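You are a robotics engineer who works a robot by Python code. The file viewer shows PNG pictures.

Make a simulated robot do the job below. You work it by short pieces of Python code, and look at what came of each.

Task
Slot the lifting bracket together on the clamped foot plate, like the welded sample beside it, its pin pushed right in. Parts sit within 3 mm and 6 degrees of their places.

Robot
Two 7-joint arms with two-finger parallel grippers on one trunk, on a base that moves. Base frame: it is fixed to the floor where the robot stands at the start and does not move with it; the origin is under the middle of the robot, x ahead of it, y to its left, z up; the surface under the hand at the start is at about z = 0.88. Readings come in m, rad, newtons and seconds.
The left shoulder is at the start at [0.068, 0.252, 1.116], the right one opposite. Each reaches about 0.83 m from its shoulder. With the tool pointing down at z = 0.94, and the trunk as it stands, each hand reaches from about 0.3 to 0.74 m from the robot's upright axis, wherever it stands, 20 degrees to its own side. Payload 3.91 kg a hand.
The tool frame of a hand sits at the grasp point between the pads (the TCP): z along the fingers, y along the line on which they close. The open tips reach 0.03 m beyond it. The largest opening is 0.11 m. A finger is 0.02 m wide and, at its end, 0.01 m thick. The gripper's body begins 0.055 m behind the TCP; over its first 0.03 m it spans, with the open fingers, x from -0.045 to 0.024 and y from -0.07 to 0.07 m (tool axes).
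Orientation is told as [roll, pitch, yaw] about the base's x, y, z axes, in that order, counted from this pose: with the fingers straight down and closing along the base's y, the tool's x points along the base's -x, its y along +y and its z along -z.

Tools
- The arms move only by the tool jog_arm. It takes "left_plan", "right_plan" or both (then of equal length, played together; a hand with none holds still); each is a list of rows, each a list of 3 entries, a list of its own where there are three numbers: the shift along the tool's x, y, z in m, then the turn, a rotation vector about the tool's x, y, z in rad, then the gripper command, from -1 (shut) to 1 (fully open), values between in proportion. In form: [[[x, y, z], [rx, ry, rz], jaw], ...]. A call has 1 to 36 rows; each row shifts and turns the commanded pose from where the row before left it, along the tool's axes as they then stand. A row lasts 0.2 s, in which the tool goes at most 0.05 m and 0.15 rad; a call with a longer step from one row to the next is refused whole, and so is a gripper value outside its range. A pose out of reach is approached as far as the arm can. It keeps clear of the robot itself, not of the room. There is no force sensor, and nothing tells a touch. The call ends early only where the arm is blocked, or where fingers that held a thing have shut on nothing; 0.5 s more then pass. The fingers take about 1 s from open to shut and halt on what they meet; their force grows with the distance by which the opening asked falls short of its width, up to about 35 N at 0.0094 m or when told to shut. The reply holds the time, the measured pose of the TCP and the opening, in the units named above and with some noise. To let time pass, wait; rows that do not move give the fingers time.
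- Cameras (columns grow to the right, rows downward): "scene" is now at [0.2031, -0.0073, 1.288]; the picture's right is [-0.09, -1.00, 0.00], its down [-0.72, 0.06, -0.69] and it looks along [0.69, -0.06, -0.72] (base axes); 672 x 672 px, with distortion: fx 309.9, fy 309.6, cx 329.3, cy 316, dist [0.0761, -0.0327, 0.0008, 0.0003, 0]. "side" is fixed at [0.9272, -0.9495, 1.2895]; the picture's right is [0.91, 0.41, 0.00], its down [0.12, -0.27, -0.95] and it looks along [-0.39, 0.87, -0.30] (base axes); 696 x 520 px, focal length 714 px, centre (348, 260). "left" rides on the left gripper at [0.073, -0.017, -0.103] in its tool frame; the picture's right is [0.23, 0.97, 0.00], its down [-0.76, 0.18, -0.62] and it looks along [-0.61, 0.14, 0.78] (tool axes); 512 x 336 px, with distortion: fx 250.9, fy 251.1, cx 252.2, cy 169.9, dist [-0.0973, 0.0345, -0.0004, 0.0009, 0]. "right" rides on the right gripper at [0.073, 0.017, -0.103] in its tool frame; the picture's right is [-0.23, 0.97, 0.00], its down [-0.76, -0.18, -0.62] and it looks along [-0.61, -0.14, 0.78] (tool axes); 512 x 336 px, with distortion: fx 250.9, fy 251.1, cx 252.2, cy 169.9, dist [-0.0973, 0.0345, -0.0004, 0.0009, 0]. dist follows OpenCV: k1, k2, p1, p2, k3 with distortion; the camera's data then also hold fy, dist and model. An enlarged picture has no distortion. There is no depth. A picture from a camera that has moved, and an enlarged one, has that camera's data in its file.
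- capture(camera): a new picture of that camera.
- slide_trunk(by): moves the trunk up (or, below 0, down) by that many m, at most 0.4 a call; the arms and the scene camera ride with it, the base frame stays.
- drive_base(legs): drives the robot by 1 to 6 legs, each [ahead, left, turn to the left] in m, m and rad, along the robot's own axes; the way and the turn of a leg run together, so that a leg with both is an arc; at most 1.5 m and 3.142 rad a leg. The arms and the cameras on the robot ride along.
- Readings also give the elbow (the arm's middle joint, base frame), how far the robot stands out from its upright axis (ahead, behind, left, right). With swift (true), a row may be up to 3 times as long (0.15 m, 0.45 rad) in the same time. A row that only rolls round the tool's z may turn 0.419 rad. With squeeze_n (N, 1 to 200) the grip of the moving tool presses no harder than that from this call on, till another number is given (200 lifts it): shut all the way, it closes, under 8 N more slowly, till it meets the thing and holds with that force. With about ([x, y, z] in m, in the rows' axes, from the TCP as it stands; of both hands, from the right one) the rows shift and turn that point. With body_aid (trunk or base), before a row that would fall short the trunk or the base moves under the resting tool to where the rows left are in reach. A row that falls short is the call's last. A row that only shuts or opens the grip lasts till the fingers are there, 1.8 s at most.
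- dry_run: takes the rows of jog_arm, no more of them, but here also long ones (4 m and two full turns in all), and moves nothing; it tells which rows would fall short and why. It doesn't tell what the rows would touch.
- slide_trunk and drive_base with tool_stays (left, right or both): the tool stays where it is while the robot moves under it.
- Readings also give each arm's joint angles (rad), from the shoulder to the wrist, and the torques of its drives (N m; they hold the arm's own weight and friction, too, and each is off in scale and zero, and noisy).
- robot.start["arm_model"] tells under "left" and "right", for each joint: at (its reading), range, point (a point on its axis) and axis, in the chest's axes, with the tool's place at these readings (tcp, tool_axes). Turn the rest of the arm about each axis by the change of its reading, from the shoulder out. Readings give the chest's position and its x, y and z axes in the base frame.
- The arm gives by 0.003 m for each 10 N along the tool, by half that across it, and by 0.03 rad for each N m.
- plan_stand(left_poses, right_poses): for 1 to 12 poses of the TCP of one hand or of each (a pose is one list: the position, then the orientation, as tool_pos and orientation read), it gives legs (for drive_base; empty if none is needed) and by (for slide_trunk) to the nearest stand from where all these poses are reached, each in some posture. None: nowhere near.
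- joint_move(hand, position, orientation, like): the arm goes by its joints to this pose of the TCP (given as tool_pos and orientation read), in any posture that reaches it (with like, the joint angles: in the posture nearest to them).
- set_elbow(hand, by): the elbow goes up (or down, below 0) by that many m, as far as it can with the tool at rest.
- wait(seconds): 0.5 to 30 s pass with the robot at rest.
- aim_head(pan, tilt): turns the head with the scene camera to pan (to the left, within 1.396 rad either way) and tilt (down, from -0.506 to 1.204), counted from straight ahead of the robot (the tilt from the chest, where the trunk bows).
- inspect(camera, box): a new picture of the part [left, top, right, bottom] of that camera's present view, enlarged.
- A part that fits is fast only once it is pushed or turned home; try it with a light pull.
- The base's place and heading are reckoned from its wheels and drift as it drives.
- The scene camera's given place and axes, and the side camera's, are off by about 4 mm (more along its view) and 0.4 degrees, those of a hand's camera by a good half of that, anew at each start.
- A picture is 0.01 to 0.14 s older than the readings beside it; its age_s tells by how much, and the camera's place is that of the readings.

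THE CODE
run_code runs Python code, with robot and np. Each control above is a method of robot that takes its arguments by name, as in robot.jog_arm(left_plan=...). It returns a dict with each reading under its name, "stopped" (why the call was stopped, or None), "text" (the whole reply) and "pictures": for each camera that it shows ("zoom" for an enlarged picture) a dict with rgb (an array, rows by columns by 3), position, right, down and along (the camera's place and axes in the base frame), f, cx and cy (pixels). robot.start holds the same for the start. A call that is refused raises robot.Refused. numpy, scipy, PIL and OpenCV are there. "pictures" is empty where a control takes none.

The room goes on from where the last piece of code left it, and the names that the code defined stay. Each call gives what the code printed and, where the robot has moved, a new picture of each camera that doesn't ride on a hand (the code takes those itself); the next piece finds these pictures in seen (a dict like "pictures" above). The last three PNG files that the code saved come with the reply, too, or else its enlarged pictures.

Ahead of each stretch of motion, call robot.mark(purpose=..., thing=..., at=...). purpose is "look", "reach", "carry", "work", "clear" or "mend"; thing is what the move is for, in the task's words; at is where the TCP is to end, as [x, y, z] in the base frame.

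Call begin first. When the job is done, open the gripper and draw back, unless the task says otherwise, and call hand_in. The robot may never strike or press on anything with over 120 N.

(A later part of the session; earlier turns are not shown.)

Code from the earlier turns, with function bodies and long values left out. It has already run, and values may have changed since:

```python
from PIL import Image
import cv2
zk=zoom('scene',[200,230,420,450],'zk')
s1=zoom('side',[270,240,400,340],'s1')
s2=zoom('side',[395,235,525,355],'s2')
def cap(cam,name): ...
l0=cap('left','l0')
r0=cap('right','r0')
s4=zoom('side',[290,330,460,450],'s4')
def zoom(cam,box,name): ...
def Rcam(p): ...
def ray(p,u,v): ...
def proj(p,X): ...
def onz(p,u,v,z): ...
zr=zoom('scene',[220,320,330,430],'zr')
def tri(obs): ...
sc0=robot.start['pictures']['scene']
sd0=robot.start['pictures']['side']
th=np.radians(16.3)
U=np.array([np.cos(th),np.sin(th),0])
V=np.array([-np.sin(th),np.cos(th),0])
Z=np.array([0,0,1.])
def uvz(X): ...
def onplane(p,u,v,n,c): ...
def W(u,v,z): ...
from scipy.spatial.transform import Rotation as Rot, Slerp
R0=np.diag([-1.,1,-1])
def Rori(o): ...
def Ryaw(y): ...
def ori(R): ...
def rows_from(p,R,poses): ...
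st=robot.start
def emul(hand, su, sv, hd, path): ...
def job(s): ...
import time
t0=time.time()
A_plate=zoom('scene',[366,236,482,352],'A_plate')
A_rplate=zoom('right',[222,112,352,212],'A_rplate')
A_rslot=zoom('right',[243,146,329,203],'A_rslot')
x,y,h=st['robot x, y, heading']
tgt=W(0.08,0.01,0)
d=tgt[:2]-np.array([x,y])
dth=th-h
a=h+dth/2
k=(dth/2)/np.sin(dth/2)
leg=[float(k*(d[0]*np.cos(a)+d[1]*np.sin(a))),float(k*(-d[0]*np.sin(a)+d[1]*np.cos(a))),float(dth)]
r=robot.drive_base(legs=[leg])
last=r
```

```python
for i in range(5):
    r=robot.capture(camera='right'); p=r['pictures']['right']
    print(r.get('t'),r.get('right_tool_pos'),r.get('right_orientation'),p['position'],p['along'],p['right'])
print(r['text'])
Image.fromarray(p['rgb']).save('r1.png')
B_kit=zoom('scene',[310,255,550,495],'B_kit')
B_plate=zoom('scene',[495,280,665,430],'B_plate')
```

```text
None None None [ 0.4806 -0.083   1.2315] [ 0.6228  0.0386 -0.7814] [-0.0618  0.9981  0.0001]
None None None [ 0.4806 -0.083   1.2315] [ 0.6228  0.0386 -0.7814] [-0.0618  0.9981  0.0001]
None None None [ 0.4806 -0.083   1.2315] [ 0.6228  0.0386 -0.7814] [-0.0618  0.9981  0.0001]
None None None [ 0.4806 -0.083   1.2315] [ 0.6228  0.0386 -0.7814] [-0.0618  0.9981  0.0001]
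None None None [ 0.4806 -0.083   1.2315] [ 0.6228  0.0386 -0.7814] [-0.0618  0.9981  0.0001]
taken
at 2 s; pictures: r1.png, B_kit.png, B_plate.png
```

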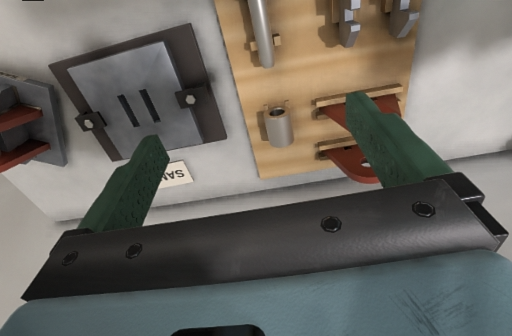

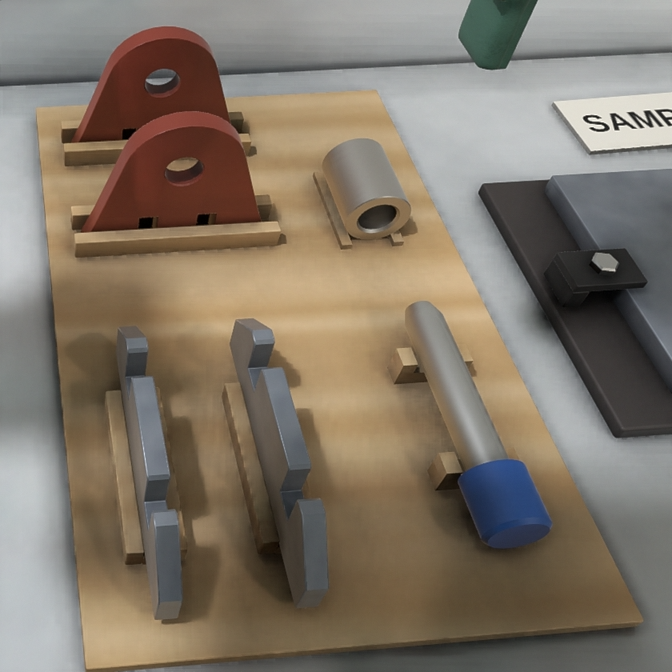

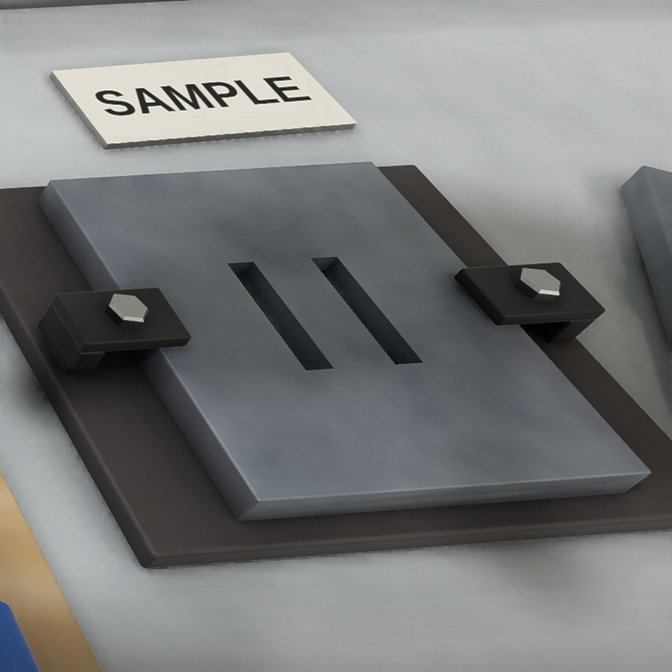

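```python
r1=p; l1=robot.capture(camera='left')['pictures']['left']; sc1=seen['scene']
for a,b in [(l0,r0),(l1,r1),(sc0,r0),(sc1,r1)]:
    print(Rcam(b)@(a['position']-b['position']))
print(seen['side']['position'],seen['side']['along'])
B_rplate=zoom('right',[45,25,235,165],'B_rplate')
B_rslot=zoom('right',[95,78,181,135],'B_rslot')
B_rib=zoom('scene',[330,360,450,480],'B_rib')
```

```text
[ 0.3319 -0.0782 -0.0688]
[ 0.3329 -0.0801 -0.0689]
[ 0.1782 -0.1234 -0.1727]
[ 0.1772 -0.1247 -0.1718]
[ 0.9272 -0.9495  1.2895] [-0.3879  0.8725 -0.2972]
at 2 s; pictures: B_rplate.png, B_rslot.png, B_rib.png
```

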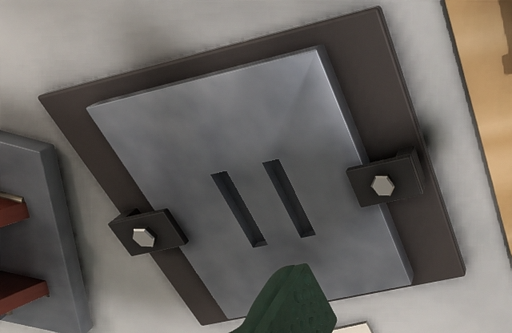

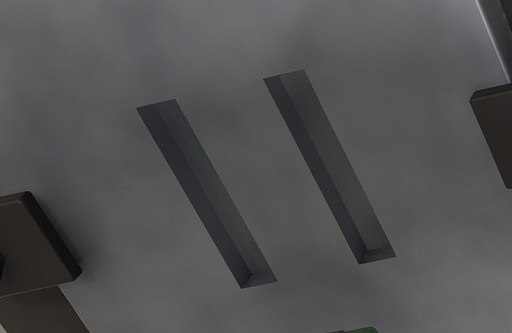

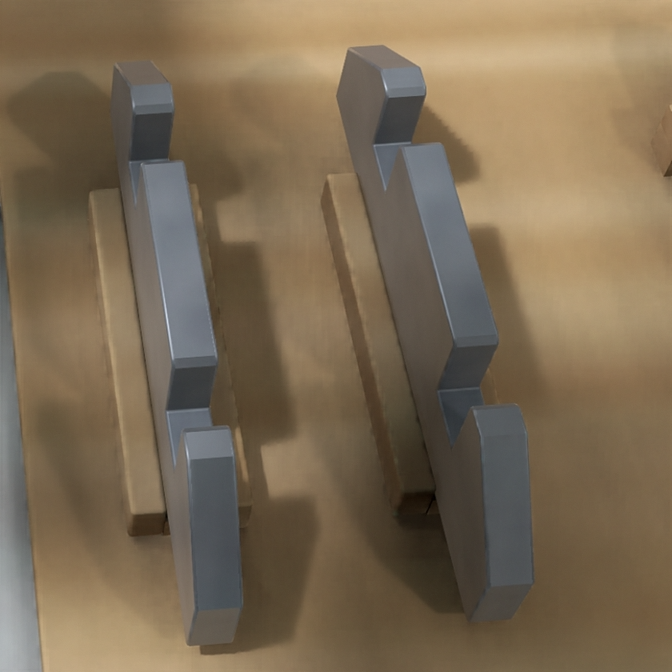

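```python
from scipy.optimize import least_squares
from PIL import ImageDraw
RT=np.array([U,V,Z])   # base -> table
PAR={}; PRI={}
def par(n,v,s=None):
    PAR[n]=np.atleast_1d(np.array(v,float))
    if s is not None: PRI[n]=(PAR[n].copy(),np.ones_like(PAR[n])*np.array(s,float))
# all in mm, table frame; angles in mrad
par('m_scene',[0]*6,[3,3,5,5,5,5]); par('m_side',[0]*6,[4,4,6,7,7,7]); par('m_right',[0]*6,[2,2,3,3.5,3.5,3.5])
par('drift',[0,0,0],[5,5,10])
par('plate',[551,-395,899,0],[50,50,50,50]); par('slot',[51.3,11.2,33],[5,5,5])
par('ribR',[461.7,-110,936.5,0,0,0],[50,50,50,10,5,50]); par('ribL',[461.5,-50,936.5,0,0,0],[50,50,50,10,5,50])
par('rib',[10,24.6,37.8,2,2,23,44,66,23,44.5],3) # thick, n_in, n_out, chamfer u, chamfer z, notch depth, top end, half length, shoulder, height
SHOT={}; OBS=[]
def rv(a): return cv2.Rodrigues(np.array(a,float)/1000)[0]
def shot(name,cam,p,epoch=1,reading=None):
    SHOT[name]=dict(cam=cam,o=1000*RT@np.array(p['position']),R=Rcam(p)@RT.T,epoch=epoch,reading=reading)
    par('s_'+name,[0]*6,[0.7,0.7,0.7,1,1,1] if cam!='side' else 0.01)
def campose(P,name):
    s=SHOT[name]; m=P['m_'+s['cam']]; n=P['s_'+name]
    R=rv(m[3:]+n[3:])@s['R']; o=s['o']+s['R'].T@m[:3]+n[:3]
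    if s['epoch']==0:
        d=P['drift']; Q=rv([0,0,d[2]]); o=Q@o+np.array([d[0],d[1],0]); R=R@Q.T
    return o,R
def body(P,n,x):
    b=P[n]; return b[:3]+(rv([0,0,b[3]]) if len(b)==4 else rv(b[3:]))@np.array(x,float)
def slotpt(s,a,b): return lambda P: body(P,'plate',[a*P['slot'][0]/2,s*P['slot'][2]/2+b*P['slot'][1]/2,0])
def ribloc(P,k,a,b):
    t,ni,no,cu,cz,nd,te,hl,sh,H=P['rib']
    x,z=dict(mt=(ni-cu,0),mc=(ni,-cz),ni=(ni,-nd),no=(no,-nd),oc=(no,-cz),ot=(no+cu,0),te=(te,0),sh=(hl,-sh),bo=(hl,-H))[k]
    return [a*x,b*t/2,z]
def ribpt(n,k,a,b): return lambda P: body(P,n,ribloc(P,k,a,b))
def free(n,x):
    if n not in PAR: par(n,x,100)
    return lambda P: P[n]
def ob(sh,p,fn,px,s=1.2): OBS.append((sh,(p['f'],p['cx'],p['cy']),fn,np.array(px,float),s))
EXTRA=[]
def pj(cp,K,X):
    c=cp[1]@(X-cp[0]); return np.array([K[0]*c[0]/c[2]+K[1],K[0]*c[1]/c[2]+K[2]])
def KK(p): return (p['f'],p['cx'],p['cy'])
def solve(names=None,verbose=True,obs=None):
    names=names or list(PAR); idx=np.cumsum([0]+[len(PAR[n]) for n in names]); O=OBS if obs is None else obs
    def unpack(x):
        P=dict(PAR)
        for i,n in enumerate(names): P[n]=x[idx[i]:idx[i+1]]
        return P
    def res(x):
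        P=unpack(x); C={n:campose(P,n) for n in set(o[0] for o in O)}
        r=[(pj(C[sh],K,fn(P))-px)/s for sh,K,fn,px,s in O]
        r+=[(P[n]-PRI[n][0])/PRI[n][1] for n in names if n in PRI]
        r+=[np.atleast_1d(f(P)) for f in EXTRA]
        return np.concatenate(r)
    s=least_squares(res,np.concatenate([PAR[n] for n in names]),method='lm',max_nfev=6*(idx[-1]+1),x_scale=1.0)
    PAR.update(unpack(s.x)); r=s.fun[:2*len(O)].reshape(-1,2)
    sd=np.sqrt(np.diag(np.linalg.inv(s.jac.T@s.jac)))
    global SD; SD={n:sd[idx[i]:idx[i+1]] for i,n in enumerate(names)}
    if verbose:
        print('rms',r.std().round(2),[(o[0],o[3].tolist(),(e*o[4]).round(1).tolist()) for o,e in zip(O,r) if np.abs(e).max()>2.2])
def show(*ns):
    for n in ns: print(n,PAR[n].round(2),'+-',SD[n].round(2) if n in SD else '')
shot('side','side',sd0,0); shot('sc0','scene',sc0,0); shot('r0','right',r0,0); shot('sc1','scene',B_plate); shot('r1','right',B_rslot)
order=[(1,1,1),(1,1,-1),(1,-1,1),(1,-1,-1),(-1,1,1),(-1,1,-1),(-1,-1,1),(-1,-1,-1)]  # slot, far, left
for sh,p,pts in [('sc0',A_plate,[(228,257),(256,250),(311,351),(339,344),(314,233),(341,227),(402,325),(429,318)]),
  ('sc1',B_plate,[(228,263),(253,262),(306,370),(333,369),(311,258),(336,257),(396,364),(423,363)]),
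  ('side',s4,[(436,182),(434,196),(265,173),(262,186),(428,233),(426,249),(252,222),(247,238)]),
  ('r0',A_rslot,[(363,202),(329,215),(293,82),(259,96),(258,243),(226,256),(185,128),(151,142)]),
  ('r1',B_rslot,[(396,257),(360,265),(303,69),(263,78),(277,281),(241,289),(175,99),(136,107)])]:
    for o,px in zip(order,pts): ob(sh,p,slotpt(*o),px,0.8)
for n,x,os_ in [('boltL',[551,-312,910],[('sc0',A_plate,(116,321)),('sc1',B_plate,(129,305)),('side',s4,(368,65)),('r0',A_rplate,(409,162)),('r1',B_rplate,(383,186))]),
  ('boltR',[551,-478,910],[('sc0',A_plate,(535,206)),('sc1',B_plate,(541,280)),('side',s4,(314,309)),('r0',A_rplate,(119,280)),('r1',B_rplate,(143,239))]),
  ('pNL',[476,-325,899],[('sc0',A_plate,(264,497)),('sc1',B_plate,(258,501)),('side',s4,(132,98)),('r0',A_rplate,(327,39)),('r1',B_rplate,(317,50))]),
  ('pNR',[476,-465,899],[('sc0',A_plate,(647,379)),('sc1',B_plate,(650,473)),('r0',A_rplate,(62,163)),('r1',B_rplate,(87,110))]),
  ('pFL',[626,-325,899],[('sc0',A_plate,(35,207)),('sc1',B_plate,(50,181)),('side',s4,(604,123)),('r0',A_rplate,(427,254)),('r1',B_rplate,(410,285))]),
  ('pFR',[626,-465,899],[('sc0',A_plate,(376,121)),('sc1',B_plate,(372,162)),('side',s4,(597,343))]),
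  ('bNR',[382,-254,882],[('sc0',zk,(614,478)),('sc1',B_kit,(643,622))]),
  ('bNL',[382,-14,882],[('sc0',zk,(121,657)),('sc1',B_kit,(85,668))]),
  ('bFR',[730,-254,882],[('sc0',zk,(367,85)),('sc1',B_kit,(378,90)),('side',s2,(589,496))]),
  ]:
    f=free(n,x)
    for sh,p,px in os_: ob(sh,p,f,px,1.3)
for sh,p,n,L in [('sc0',zr,'ribR',[('mt',-1,-1,(473,270)),('mt',-1,1,(434,279)),('mt',1,-1,(416,123)),('mt',1,1,(377,132)),('sh',-1,-1,(541,480)),('sh',-1,1,(499,491)),('bo',-1,-1,(544,528)),('bo',-1,1,(504,541))]),
 ('sc0',zr,'ribL',[('mt',-1,-1,(206,353)),('mt',-1,1,(163,364)),('mt',1,-1,(166,194)),('mt',1,1,(125,204)),('sh',-1,-1,(271,574)),('sh',-1,1,(224,589)),('bo',-1,-1,(283,622)),('bo',-1,1,(239,635))]),
 ('sc1',B_rib,'ribR',[('mt',-1,-1,(497,334)),('mt',-1,1,(454,337)),('mt',1,-1,(442,144)),('mt',1,1,(401,147)),('ni',-1,-1,(481,387)),('ni',-1,1,(439,390)),('sh',-1,-1,(534,583)),('sh',-1,1,(487,586)),('no',1,1,(374,144))]),
 ('sc1',B_rib,'ribL',[('mt',-1,-1,(216,356)),('mt',-1,1,(173,359)),('mt',1,-1,(184,162)),('mt',1,1,(143,165)),('ni',-1,-1,(210,408)),('ni',-1,1,(167,410)),('sh',-1,-1,(243,607)),('sh',-1,1,(194,610)),('no',1,1,(130,161))]),
 ('side',s1,'ribR',[('bo',-1,-1,(137,299)),('sh',-1,-1,(135,233)),('no',-1,-1,(226,237)),('ni',-1,-1,(268,239)),('mc',-1,-1,(268,174)),('mt',-1,-1,(274,167)),('mt',1,-1,(426,172)),('mc',1,-1,(431,179)),('ni',1,-1,(428,246)),('no',1,-1,(471,248)),('oc',1,-1,(472,182)),('ot',1,-1,(477,176)),('te',1,-1,(494,177)),('sh',1,-1,(567,247)),('bo',1,-1,(563,318))]),
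 ('side',s1,'ribL',[('mc',-1,-1,(300,114)),('mt',-1,-1,(305,108)),('mt',1,-1,(449,114)),('mc',1,-1,(454,121)),('oc',1,-1,(493,123)),('sh',-1,-1,(173,173)),('sh',1,-1,(583,186)),('bo',1,-1,(581,252))])]:
    for k,a,b,px in L: ob(sh,p,ribpt(n,k,a,b),px,1.5)
t0=time.time(); solve(); print(time.time()-t0)
show(*PAR)
```

```text
rms 0.63 [('side', [265.0, 173.0], [1.3, -1.8])]
0.6617541313171387
m_scene [ 3.19 -1.66 -4.47 -1.99 -0.71 -2.9 ] +- [2.14 2.03 2.76 2.17 2.57 2.33]
m_side [ 0.36  2.36 -0.61 -4.48 -1.01 -2.93] +- [2.83 2.94 5.14 2.72 2.63 2.29]
m_right [ 1.52 -0.64  0.33 -1.79 -2.97 -0.98] +- [1.65 1.65 2.31 2.53 2.58 2.45]
drift [-1.6  -0.12 -3.83] +- [1.33 1.4  1.39]
plate [ 548.46 -402.17  902.61   -7.8 ] +- [2.1  2.16 2.64 2.98]
slot [51.19 10.46 34.07] +- [0.29 0.11 0.21]
ribR [ 460.35 -115.12  939.44   -2.8    -1.28   -6.81] +- [2.14 1.87 2.72 5.86 2.7  3.87]
ribL [460.62 -55.02 939.72  -0.86  -2.16  -9.39] +- [2.2  1.98 2.8  5.76 3.14 3.75]
rib [ 9.43 24.68 37.63  1.58  1.93 22.58 44.38 66.01 22.35 44.13] +- [0.13 0.19 0.28 0.16 0.27 0.29 0.52 0.39 0.3  0.4 ]
s_side [ 0. -0. -0. -0. -0. -0.] +- [0.01 0.01 0.01 0.01 0.01 0.01]
s_sc0 [-0.35 -0.23  0.03 -0.01 -0.12 -0.28] +- [0.64 0.64 0.59 0.9  0.9  0.92]
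s_r0 [ 0.3   0.26  0.32  0.22 -0.26 -0.11] +- [0.64 0.63 0.65 0.95 0.96 0.96]
s_sc1 [ 0.26  0.15  0.1  -0.06  0.09  0.16] +- [0.64 0.63 0.59 0.91 0.9  0.92]
s_r1 [-0.22 -0.14 -0.39 -0.37  0.02  0.03] +- [0.64 0.63 0.64 0.96 0.96 0.96]
boltL [ 548.93 -321.47  913.57] +- [2.11 1.98 2.65]
boltR [ 548.15 -482.48  913.07] +- [2.13 2.44 2.6 ]
pNL [ 474.17 -331.52  902.23] +- [2.07 1.99 2.69]
pNR [ 473.41 -471.72  901.59] +- [2.16 2.52 2.79]
pFL [ 623.43 -332.39  902.37] +- [2.25 2.04 2.7 ]
pFR [ 622.58 -472.46  902.36] +- [2.25 2.44 2.66]
bNR [ 377.79 -257.19  889.46] +- [2.35 2.5  3.92]
bNL [382.11 -19.34 884.62] +- [2.51 2.14 4.24]
bFR [ 728.4  -262.61  886.87] +- [2.58 2.1  2.84]
at 2 s; pictures: none, as the robot has not moved
```

```python
f1=zoom('right',[330,80,416,137],'f1'); f2=zoom('right',[105,125,191,182],'f2'); f3=zoom('side',[295,115,411,202],'f3')
f4=zoom('scene',[465,170,640,290],'f4')
Image.fromarray(np.vstack([f1['rgb'],f2['rgb']])).save('f12.png')
```

```text
at 2 s; pictures: f3.png, f4.png, f12.png
```

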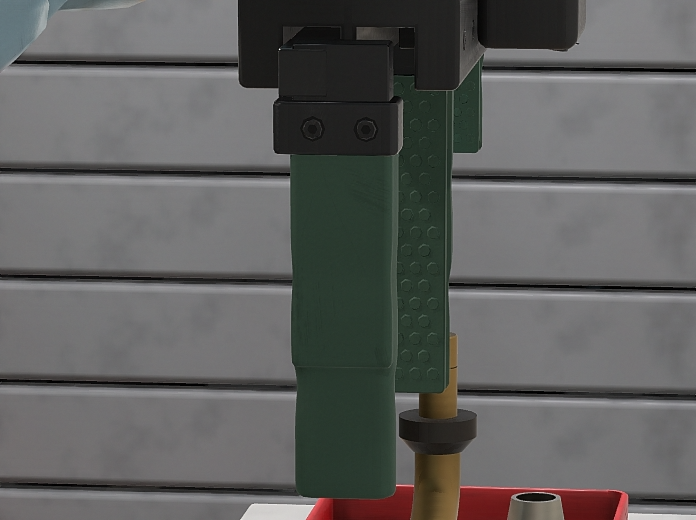

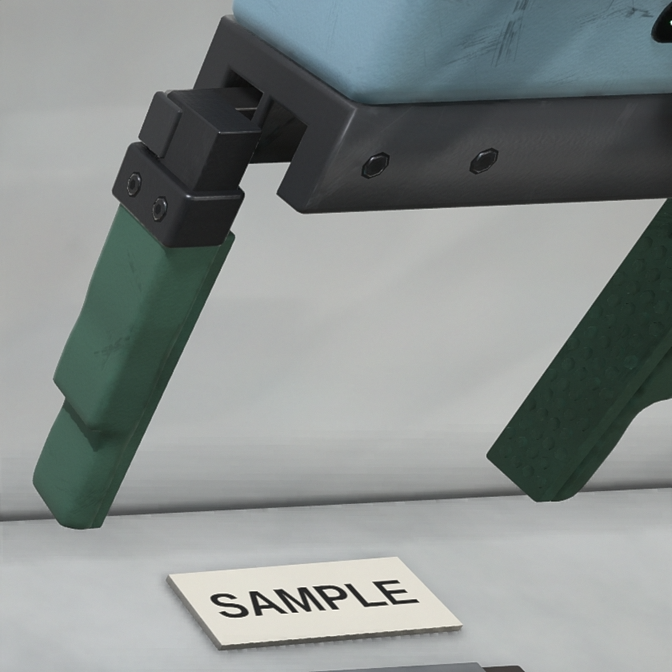

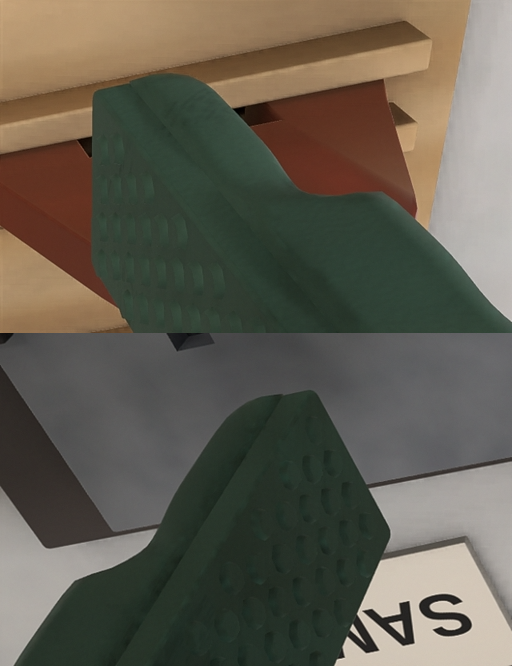

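```python
Rn=[Rcam(r0)@Rori(st['right_orientation']),Rcam(r1)@Rori(last['right_orientation'])]
print(Rn[0],Rn[1])
# nominal: looks at a point on the tool axis, level
RN=Rot.from_matrix(np.array(Rn)).mean().as_matrix(); ON=np.array([73.,17.,-103.])
def toolpose(P,name):
    s=SHOT[name]; n=P['s_'+name]
    Rt=(rv(n[3:])@s['R']).T@RN; return s['o']+n[:3]-Rt@ON,Rt
def tie(name,reading):
    o=1000*RT@np.array(reading['right_tool_pos']); R=RT@Rori(reading['right_orientation'])
    def f(P):
        a,B=toolpose(P,name); return np.r_[(a-o)/0.7,1000*cv2.Rodrigues(B@R.T)[0].ravel()/1.0]
    EXTRA.append(f)
tie('r0',st); tie('r1',last)
par('tip',[10,30,55],[1,0.7,0.3])
def tippt(sh,a,b,dy=0):
    def f(P):
        o,R=toolpose(P,sh); return o+R@np.array([a*P['tip'][0],b*(P['tip'][2]+dy),P['tip'][1]])
    return f
for sh,p,L in [('r1',f1,[(1,1,(93,90)),(-1,1,(93,272))]),('r1',f2,[(1,-1,(314,56)),(-1,-1,(392,202))]),('sc1',f4,[(1,1,(101,527)),(1,-1,(535,503)),(-1,-1,(486,455))]),('side',f3,[(-1,1,(447,393))])]:
    for a,b,px in L:
        print(sh,a,b,px,pj(campose(PAR,sh),KK(p),tippt('r1',a,b)(PAR)))
        ob(sh,p,tippt('r1',a,b),px,2.5)
ob('side',f3,tippt('r1',0,-1,9),(345,499),3)
solve(); show('m_scene','m_side','m_right','drift','plate','slot','ribR','ribL','rib','tip','s_r0','s_r1')
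print(toolpose(PAR,'r1'),1000*RT@np.array(last['right_tool_pos']))
```

```text
[[-0.2275  0.9738  0.0004]
 [-0.7612 -0.1775 -0.6237]
 [-0.6073 -0.1422  0.7816]] [[-0.2281  0.9736 -0.0001]
 [-0.7608 -0.1783 -0.624 ]
 [-0.6075 -0.1423  0.7815]]
r1 1 1 (93, 90) [ 68.1123 102.7769]
r1 -1 1 (93, 272) [ 69.4898 277.1423]
r1 1 -1 (314, 56) [322.2016  64.2759]
r1 -1 -1 (392, 202) [400.8821 209.9977]
sc1 1 1 (101, 527) [109.3498 525.5287]
sc1 1 -1 (535, 503) [535.7726 499.2127]
sc1 -1 -1 (486, 455) [483.0894 451.6224]
side -1 1 (447, 393) [451.28   391.2309]
rms 0.63 []
m_scene [ 6.76 -2.14 -1.61 -2.9   1.68 -1.44] +- [1.28 1.13 1.65 1.93 2.19 1.87]
m_side [ 2.07  1.36  3.73 -3.9   1.57 -2.58] +- [2.16 2.39 4.09 2.37 2.23 1.93]
m_right [ 0.99 -0.41  3.3  -0.34 -2.31  2.3 ] +- [0.39 0.52 0.82 1.89 2.09 1.6 ]
drift [ 0.42  0.18 -3.79] +- [1.05 1.12 1.33]
plate [ 549.91 -402.15  904.06   -5.58] +- [0.75 1.   1.32 2.38]
slot [50.77 10.37 33.77] +- [0.23 0.1  0.17]
ribR [ 461.66 -117.58  940.67   -2.8    -1.18   -4.42] +- [0.7  0.8  1.24 5.8  2.62 3.48]
ribL [461.79 -57.95 940.93  -0.77  -1.99  -6.79] +- [0.76 0.98 1.29 5.7  3.07 3.38]
rib [ 9.35 24.51 37.39  1.57  1.87 22.4  44.11 65.54 22.16 43.78] +- [0.12 0.18 0.25 0.16 0.26 0.27 0.5  0.32 0.28 0.36]
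tip [ 9.92 29.88 55.46] +- [0.14 0.66 0.24]
s_r0 [ 0.55  1.05  0.58  0.27 -0.21 -0.36] +- [0.47 0.47 0.46 0.68 0.68 0.69]
s_r1 [-0.21 -0.37 -0.74 -0.34  0.08  0.14] +- [0.47 0.47 0.46 0.68 0.68 0.68]
(array([ 510.8834, -231.3835, 1127.7411]), array([[-1.    , -0.0072, -0.0002],
       [-0.0072,  1.    ,  0.0001],
       [ 0.0002,  0.0001, -1.    ]])) [ 510.943  -231.9269 1127.7   ]
at 2 s; pictures: none, as the robot has not moved
```

```python
def RTy(y,tu=0,tv=0): return rv([tu,tv,0])@rv([0,0,y])@R0     # tool axes in table frame, mrad
CMD=dict(p=np.array([510.9,-231.5,1127.7]),R=RTy(7.2),j=1.0)
def jaw(w): return w/55.-1
def plan(pts,R1=None,j1=None,vmax=45,acc=14,blend=30,rot=(0,1),jw=(0,1),vend=None):
    P=[CMD['p']]+[np.array(q,float) for q in pts]; R1=CMD['R'] if R1 is None else R1; j1=CMD['j'] if j1 is None else j1
    D=[P[0]]
    for i in range(1,len(P)-1):
        a,b=P[i-1]-P[i],P[i+1]-P[i]; la,lb=np.linalg.norm(a),np.linalg.norm(b)
        bl=blend[i-1] if isinstance(blend,(list,tuple)) else blend
        ba,bb=bl if isinstance(bl,tuple) else (bl,bl)
        A=P[i]+a/la*min(ba,la*(1 if i==1 else .5)); B=P[i]+b/lb*min(bb,lb*(1 if i==len(P)-2 else .5))
        D+=[(1-t)**2*A+2*t*(1-t)*P[i]+t*t*B for t in np.linspace(0,1,20)]
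    D=np.array(D+[P[-1]]); s=np.r_[0,np.cumsum(np.linalg.norm(np.diff(D,axis=0),axis=1))]; L=s[-1]
    w=Rot.from_matrix(CMD['R'].T@R1).as_rotvec()
    for n in range(1,37):
        v=np.array([min(vmax,acc*(i+.6),(vend or acc)*(n-i-.4)) for i in range(n)])
        if v.sum()<L: continue
        f=np.cumsum(v)/v.sum()
        g=np.clip((f-rot[0])/(rot[1]-rot[0]),0,1)
        if np.max(np.diff(np.r_[0,g]))*np.linalg.norm(w)<0.145: break
    h=np.clip((f-jw[0])/(jw[1]-jw[0]),0,1)
    return [(np.array([np.interp(a*L,s,D[:,k]) for k in range(3)]),CMD['R']@Rot.from_rotvec(w*b).as_matrix(),CMD['j']+(j1-CMD['j'])*c) for a,b,c in zip(f,g,h)]
def rows(poses): return rows_from(CMD['p']/1000,CMD['R'],[(q/1000,Q,float(np.clip(j,-1,1))) for q,Q,j in poses])
LOG=[]
def report(r):
    o=1000*RT@np.array(r['right_tool_pos']); R=RT@Rori(r['right_orientation'])
    print('t',r['t'],'stopped',r['stopped'],'tcp',o.round(1),'err',(o-CMD['p']).round(1),'rot err',(1000*Rot.from_matrix(R@CMD['R'].T).as_rotvec()).round(1),'width',r['right_gripper_width'])
    print('  q',r['right_joint angles'],'tq',r['right_joint torques'],'chest',r['chest position'],'base',r['robot x, y, heading'])
def run(poses,**kw):
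    global last
    r=robot.jog_arm(right_plan=rows(poses),**kw); last=r
    CMD.update(p=poses[-1][0],R=poses[-1][1],j=poses[-1][2]); LOG.append((dict(CMD),{k:v for k,v in r.items() if k!='pictures'})); report(r)
    if r['stopped']: print(r['text'])
    return r
def dry(poses): 
    t=robot.dry_run(right_plan=rows(poses))['text']; print(len(poses),'rows:',t); return t=='every row is in reach'
def mark(purpose,thing,p): robot.mark(purpose=purpose,thing=thing,at=[float(a) for a in RT.T@np.array(p)/1000])
ps=plan([(461.7,-117.6,1035),(461.7,-117.6,990)],RTy(-5),jaw(40),blend=[(70,45)],jw=(0,0.7))
if dry(ps):
    mark('reach','first rib of the lifting bracket',(461.7,-117.6,939)); r=run(ps); print(r['pictures'].keys())
    r2=cap('right','r2')
```

```text
8 rows: every row is in reach
t 3.7 stopped None tcp [ 460.1 -118.   989.1] err [-1.6 -0.4 -0.9] rot err [ 1.  -1.   2.5] width 0.0399
  q [2.231, 0.668, -1.522, 2.196, 1.758, -1.616, 1.545] tq [13.84, 0.89, 6.77, -1.68, -0.03, 0.16, 0.27] chest [0.1165, 0.0442, 1.1256] base [0.0698, 0.0283, 0.293]
dict_keys([])
at 4 s; pictures: scene, side, r2.png
```

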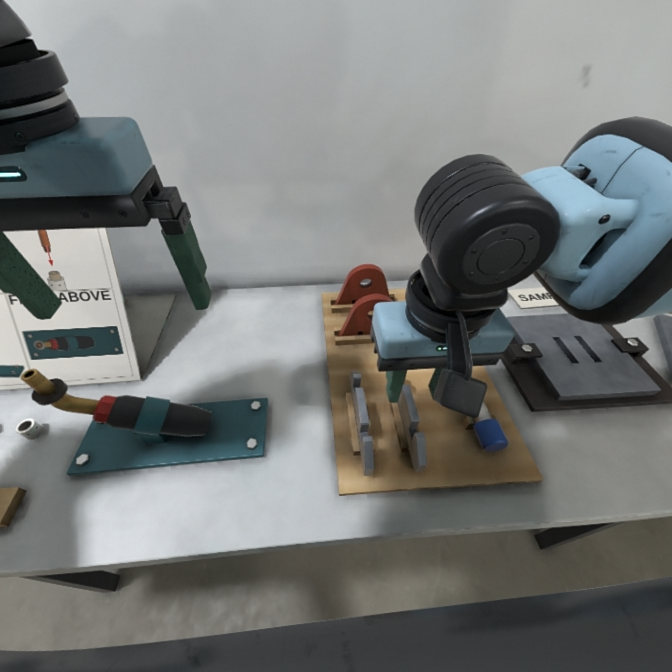

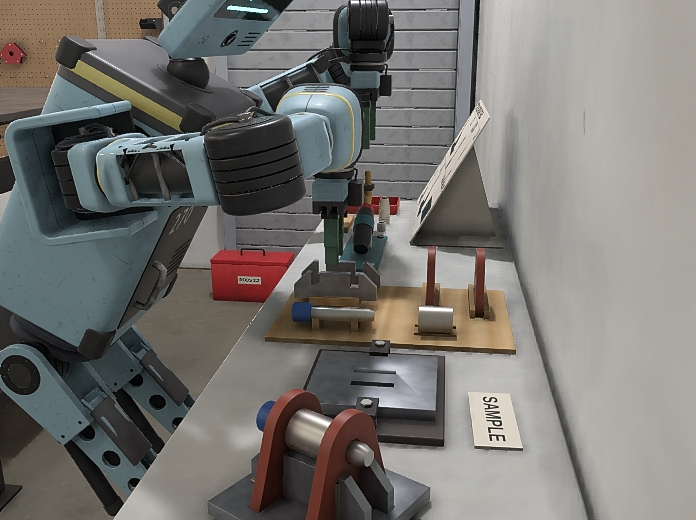

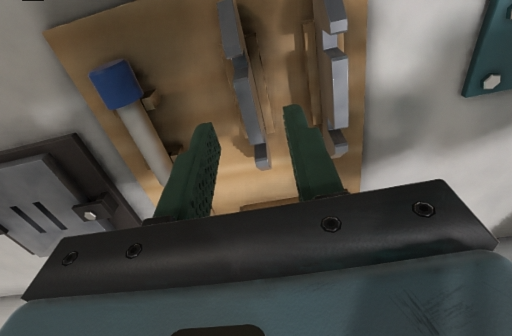

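```python
def ribwire(P,n,tab=True):
    ks=['bo','sh','te','ot','oc','no','ni','mc','mt']; E=[]
    for b in (1,-1):
        L=[ribloc(P,k,-1,b) for k in ks]+[ribloc(P,k,1,b) for k in ks[::-1]]
        H=P['rib'][9]; t=b*P['rib'][0]/2; a,d=P['tab'][:2] if 'tab' in P else (25,10)
        if tab: L+=[[a,t,-H],[a,t,-H-d],[-a,t,-H-d],[-a,t,-H]]
        E.append([body(P,n,x) for x in L+L[:1]])
    return E
def slotwire(P): return [[slotpt(s,a,b)(P) for a,b in [(1,1),(1,-1),(-1,-1),(-1,1),(1,1)]] for s in (1,-1)]
def over(p,sh,wires,name,scale=2,gamma=0.75,dots=False,col=(0,255,0)):
    im=(255*(p['rgb']/255.)**gamma).astype(np.uint8); im=cv2.resize(im,None,fx=scale,fy=scale,interpolation=cv2.INTER_CUBIC)
    cp=campose(PAR,sh) if isinstance(sh,str) else sh
    for w in wires:
        q=np.array([pj(cp,KK(p),x) for x in w])*scale
        if dots:
            for a in q: cv2.circle(im,tuple(int(b) for b in np.round(a*16)),24,col,-1,cv2.LINE_AA,4)
        else: cv2.polylines(im,[np.round(q*16).astype(np.int32)],False,col,1,cv2.LINE_AA,4)
    if name: Image.fromarray(im).save(name+'.png')
    return im
shot('r2','right',r2); tie('r2',last)
r2a=zoom('right',[150,20,390,178],'t'); r2b=zoom('right',[0,150,140,242],'t'); s2a=zoom('side',[280,225,396,312],'t')
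over(r2a,'r2',ribwire(PAR,'ribR')+ribwire(PAR,'ribL'),'o1',dots=True); over(r2b,'r2',slotwire(PAR),'o2',dots=True)
over(s2a,'side',[[tippt('r2',a,b,-35+d)(PAR) for a in (1,-1)] for b in (1,-1) for d in (0,10)]+ribwire(PAR,'ribR')[1:],'o3',scale=1,dots=True);
```

```text
at 4 s; pictures: o1.png, o2.png, o3.png
```

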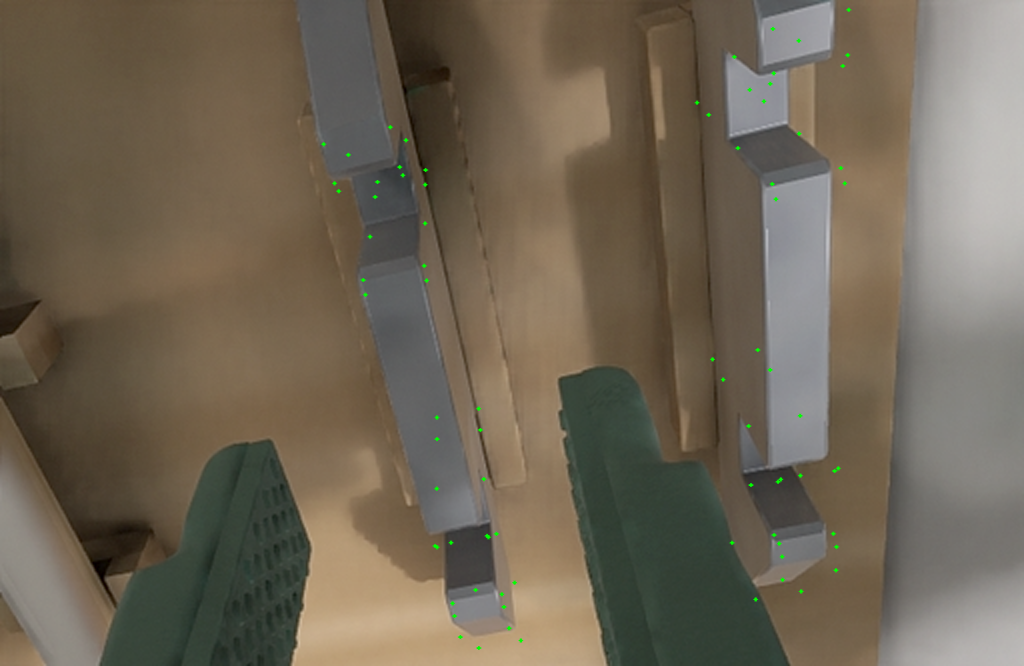

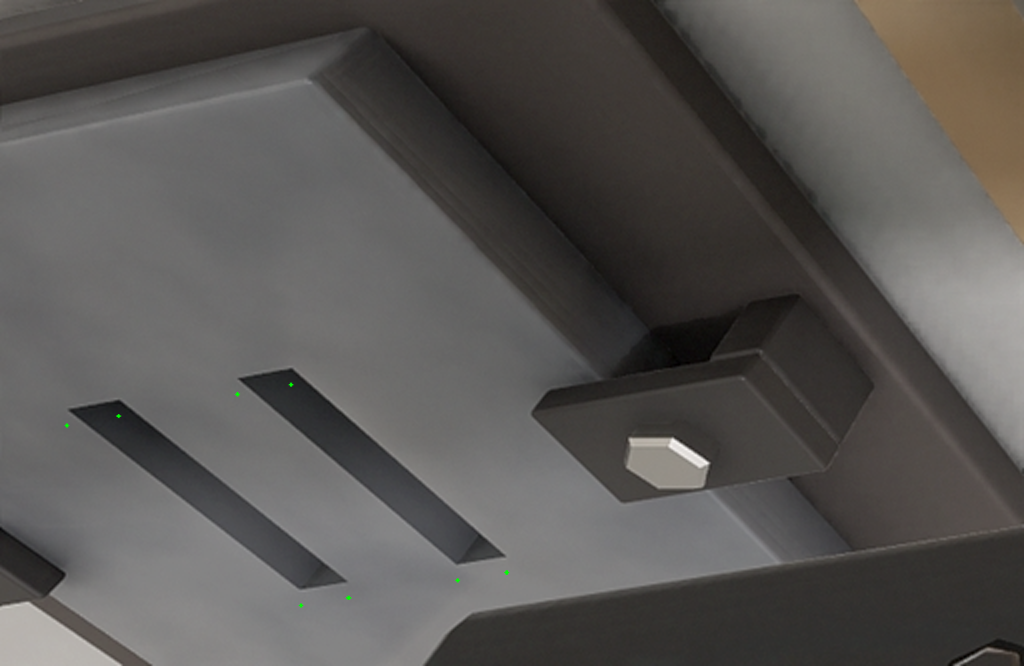

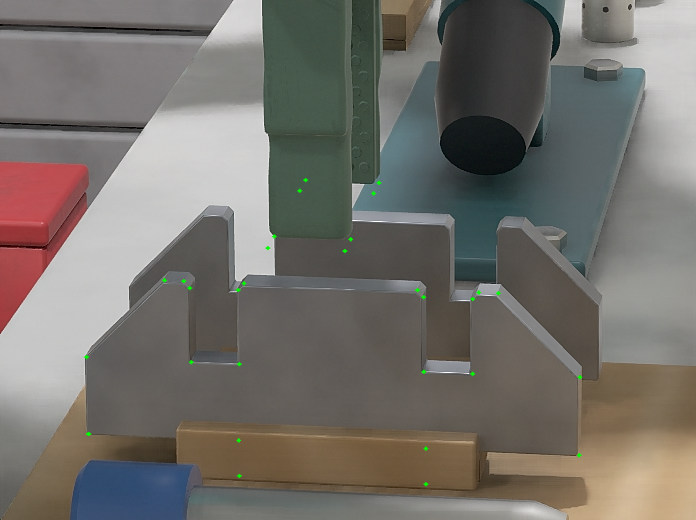

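```python
def ob2(sh,p,fn,px,s=0.8): ob(sh,p,fn,np.array(px)/2.,s)
for o,px in zip(order,[(506,556),(457,564),(291,368),(238,379),(348,581),(301,589),(120,400),(67,410)]): ob2('r2',r2b,slotpt(*o),px,0.6)
ob2('r2',r2b,free('pNL',0),(311,78),1.2); ob2('r2',r2b,free('boltL',0),(667,467),1)
for n,L in [('ribR',[('mt',-1,-1,(360,280)),('mt',-1,1,(420,266)),('mc',-1,-1,(358,266)),('mc',-1,1,(417,253)),('ni',-1,-1,(364,225)),('ni',-1,1,(418,212)),('mt',1,-1,(427,534)),('mt',1,1,(479,525)),('oc',1,-1,(447,592)),('oc',1,1,(496,582))]),
  ('ribL',[('mt',-1,-1,(763,186)),('mt',-1,1,(831,171)),('mc',-1,-1,(761,172)),('mc',-1,1,(827,156)),('ni',-1,-1,(727,138)),('ni',-1,1,(787,123)),('no',-1,-1,(724,49)),('mt',1,-1,(769,470)),('mt',1,1,(828,458)),('oc',1,-1,(766,531)),('oc',1,1,(822,520))])]:
    for k,a,b,px in L: ob2('r2',r2a,ribpt(n,k,a,b),px)
ob('side',s2a,tippt('r2',0,-1,-35+9),(310,238),3); ob('side',s2a,tippt('r2',-1,1,-35),(379,184),2.5)
solve(); show('m_scene','m_side','m_right','drift','plate','slot','ribR','ribL','rib','tip','s_r2')
print(toolpose(PAR,'r2'))
```

```text
rms 0.64 [('side', [265.0, 173.0], [1.5, -1.9])]
m_scene [ 6.48 -0.96 -1.94 -3.51  1.26 -0.09] +- [1.01 1.03 1.29 1.8  2.   1.62]
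m_side [ 3.24  0.65  0.01 -2.07  2.17 -2.38] +- [1.94 1.98 2.92 1.86 1.97 1.86]
m_right [ 1.25 -0.36  2.56  0.2  -1.12  3.45] +- [0.31 0.49 0.7  1.5  1.69 1.42]
drift [-0.36 -0.66 -3.98] +- [0.85 1.01 1.25]
plate [ 549.96 -403.67  902.77   -4.68] +- [0.63 0.78 0.95 2.2 ]
slot [50.95 10.44 33.95] +- [0.17 0.08 0.13]
ribR [ 461.22 -118.09  939.1    -6.79   -1.95   -5.21] +- [0.43 0.43 0.88 4.96 2.46 2.73]
ribL [461.37 -58.4  939.22  -2.57  -2.42  -7.8 ] +- [0.47 0.52 0.92 4.74 2.8  2.64]
rib [ 9.39 24.7  37.47  1.55  1.92 22.48 44.3  65.81 22.18 43.9 ] +- [0.08 0.12 0.17 0.11 0.2  0.23 0.48 0.23 0.26 0.31]
tip [ 9.99 29.91 55.7 ] +- [0.13 0.66 0.19]
s_r2 [ 0.57  0.08  0.92  0.37 -1.34  0.49] +- [0.4  0.42 0.42 0.67 0.65 0.65]
(array([ 460.1832, -117.1956,  989.6939]), array([[-1.    ,  0.0037,  0.001 ],
       [ 0.0037,  1.    ,  0.0001],
       [-0.001 ,  0.0001, -1.    ]]))
at 4 s; pictures: none, as the robot has not moved
```

```python
def grip(j): return [(CMD['p'].copy(),CMD['R'],j)]
ps=plan([(462.3,-118.4,939)],acc=12,vend=9)
ps.append((ps[-1][0],ps[-1][1],-1))
r=run(ps)
r3=cap('right','r3'); shot('r3','right',r3); tie('r3',last)
r3a=zoom('right',[150,0,370,145],'t'); s3a=zoom('side',[280,235,396,322],'t')
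over(r3a,'r3',ribwire(PAR,'ribR')+ribwire(PAR,'ribL'),'o1',dots=True)
over(s3a,'side',[[tippt('r3',a,b,-50.5+d)(PAR) for a in (1,-1)] for b in (-1,) for d in (0,10)]+ribwire(PAR,'ribR')[1:],'o3',scale=1,dots=True);
Image.fromarray(r3['rgb']).save('r3.png')
```

```text
t 5.7 stopped None tcp [ 463.  -119.3  938.1] err [ 0.7 -0.9 -0.9] rot err [ 3.  -1.   2.5] width 0.0098
  q [2.142, 0.677, -1.607, 2.208, 1.621, -1.541, 1.541] tq [14.04, 1.73, 6.77, -1.41, 0.03, -0.2, 0.28] chest [0.1159, 0.0439, 1.1268] base [0.0698, 0.0283, 0.293]
at 6 s; pictures: scene, side, o1.png, o3.png, r3.png
```

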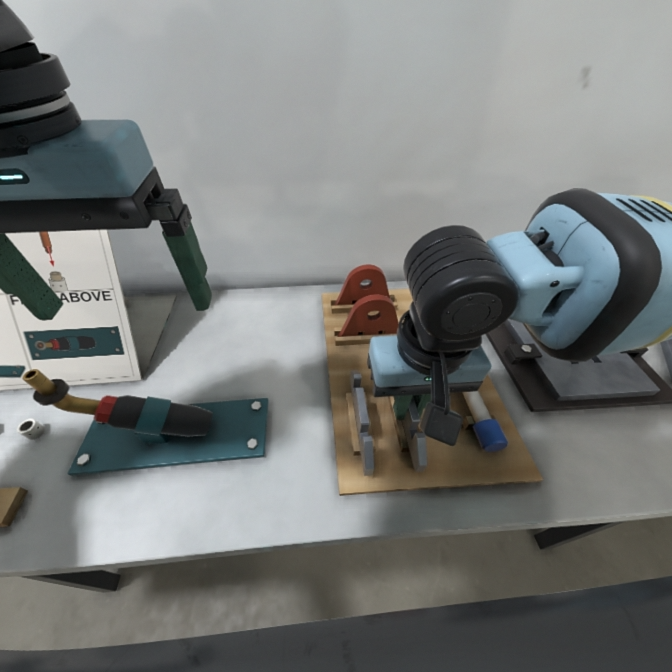

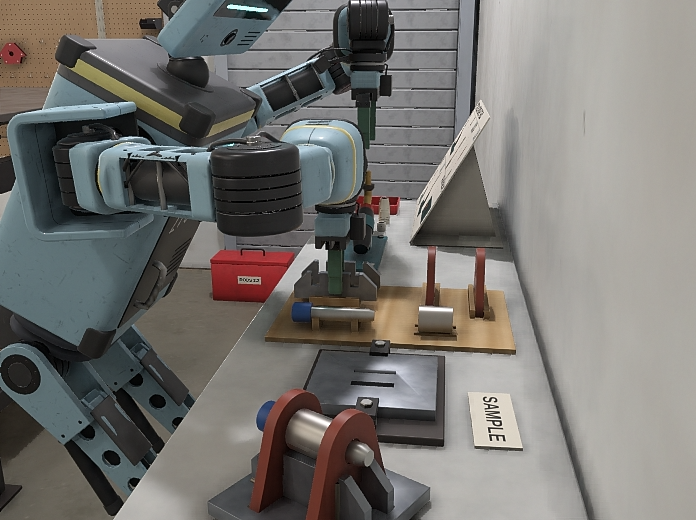

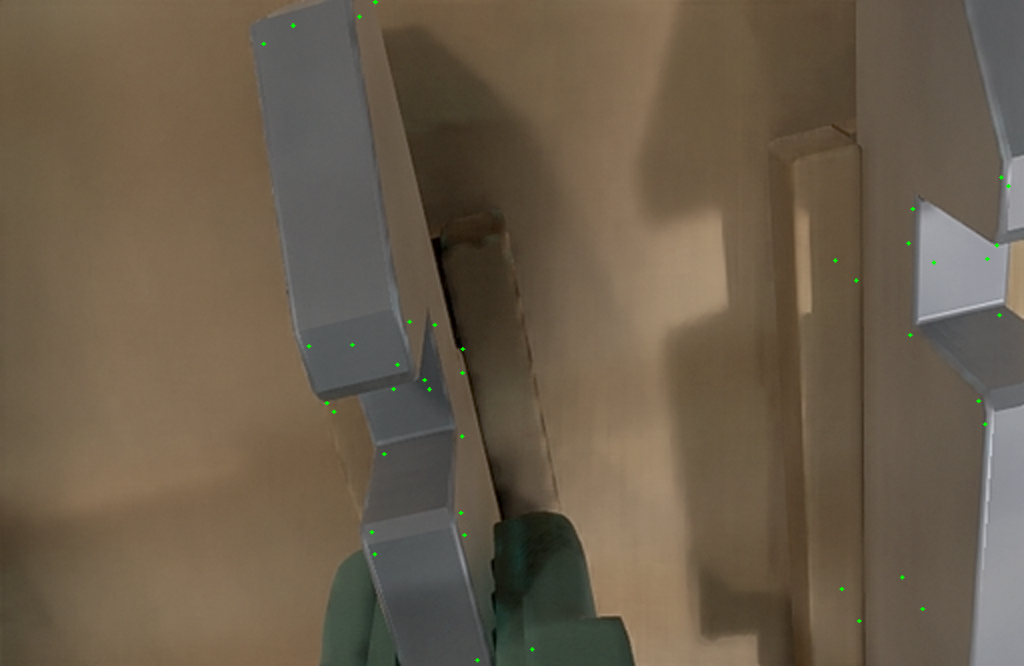

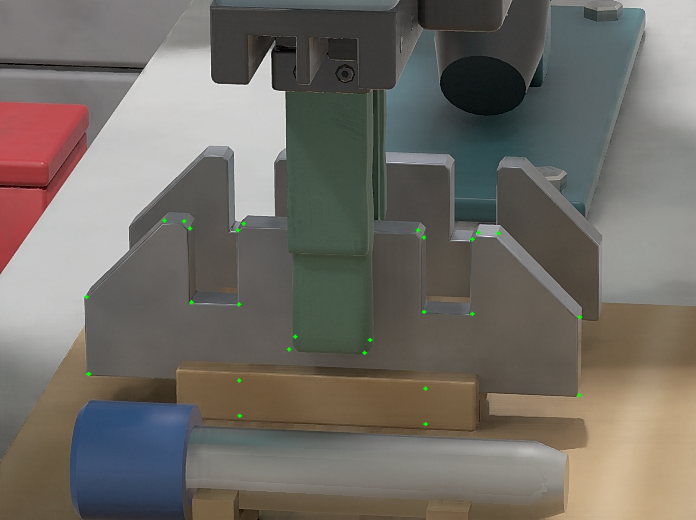

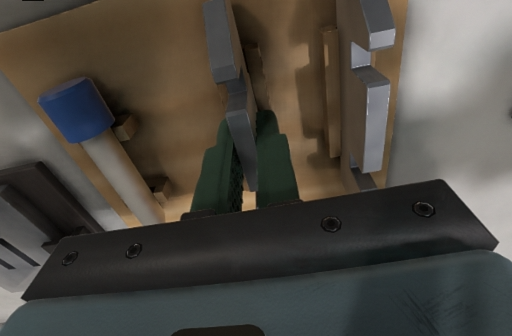

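```python
ps=plan([(462.3,-118.4,995),(550.8,-386.7,995),(550.8,-386.7,964)],RTy(-6),blend=[(32,50),(50,20)],vend=10)
if dry(ps):
    mark('carry','first rib of the lifting bracket',(550.8,-386.7,946)); r=run(ps)
    r4=cap('right','r4'); shot('r4','right',r4); tie('r4',last)
    r4a=zoom('right',[130,0,350,145],'t'); r4b=zoom('right',[170,45,290,124],'t'); s4a=zoom('side',[310,305,440,402],'t')
    over(r4a,'r4',slotwire(PAR),'o1',dots=True); over(r4b,'r4',slotwire(PAR),'o2',dots=True,gamma=0.6)
    over(s4a,'side',slotwire(PAR),'o3',scale=2,dots=True);
```

```text
12 rows: every row is in reach
t 8.6 stopped None tcp [ 551.  -388.7  963.4] err [ 0.2 -2.  -0.6] rot err [3.  1.  3.5] width 0.0098
  q [2.152, 1.229, -1.55, 1.85, 1.625, -1.656, 0.634] tq [14.26, 0.39, 9.1, -0.96, 0.03, -0.04, 0.35] chest [0.117, 0.0446, 1.1237] base [0.0698, 0.0283, 0.293]
at 9 s; pictures: scene, side, o1.png, o2.png, o3.png
```

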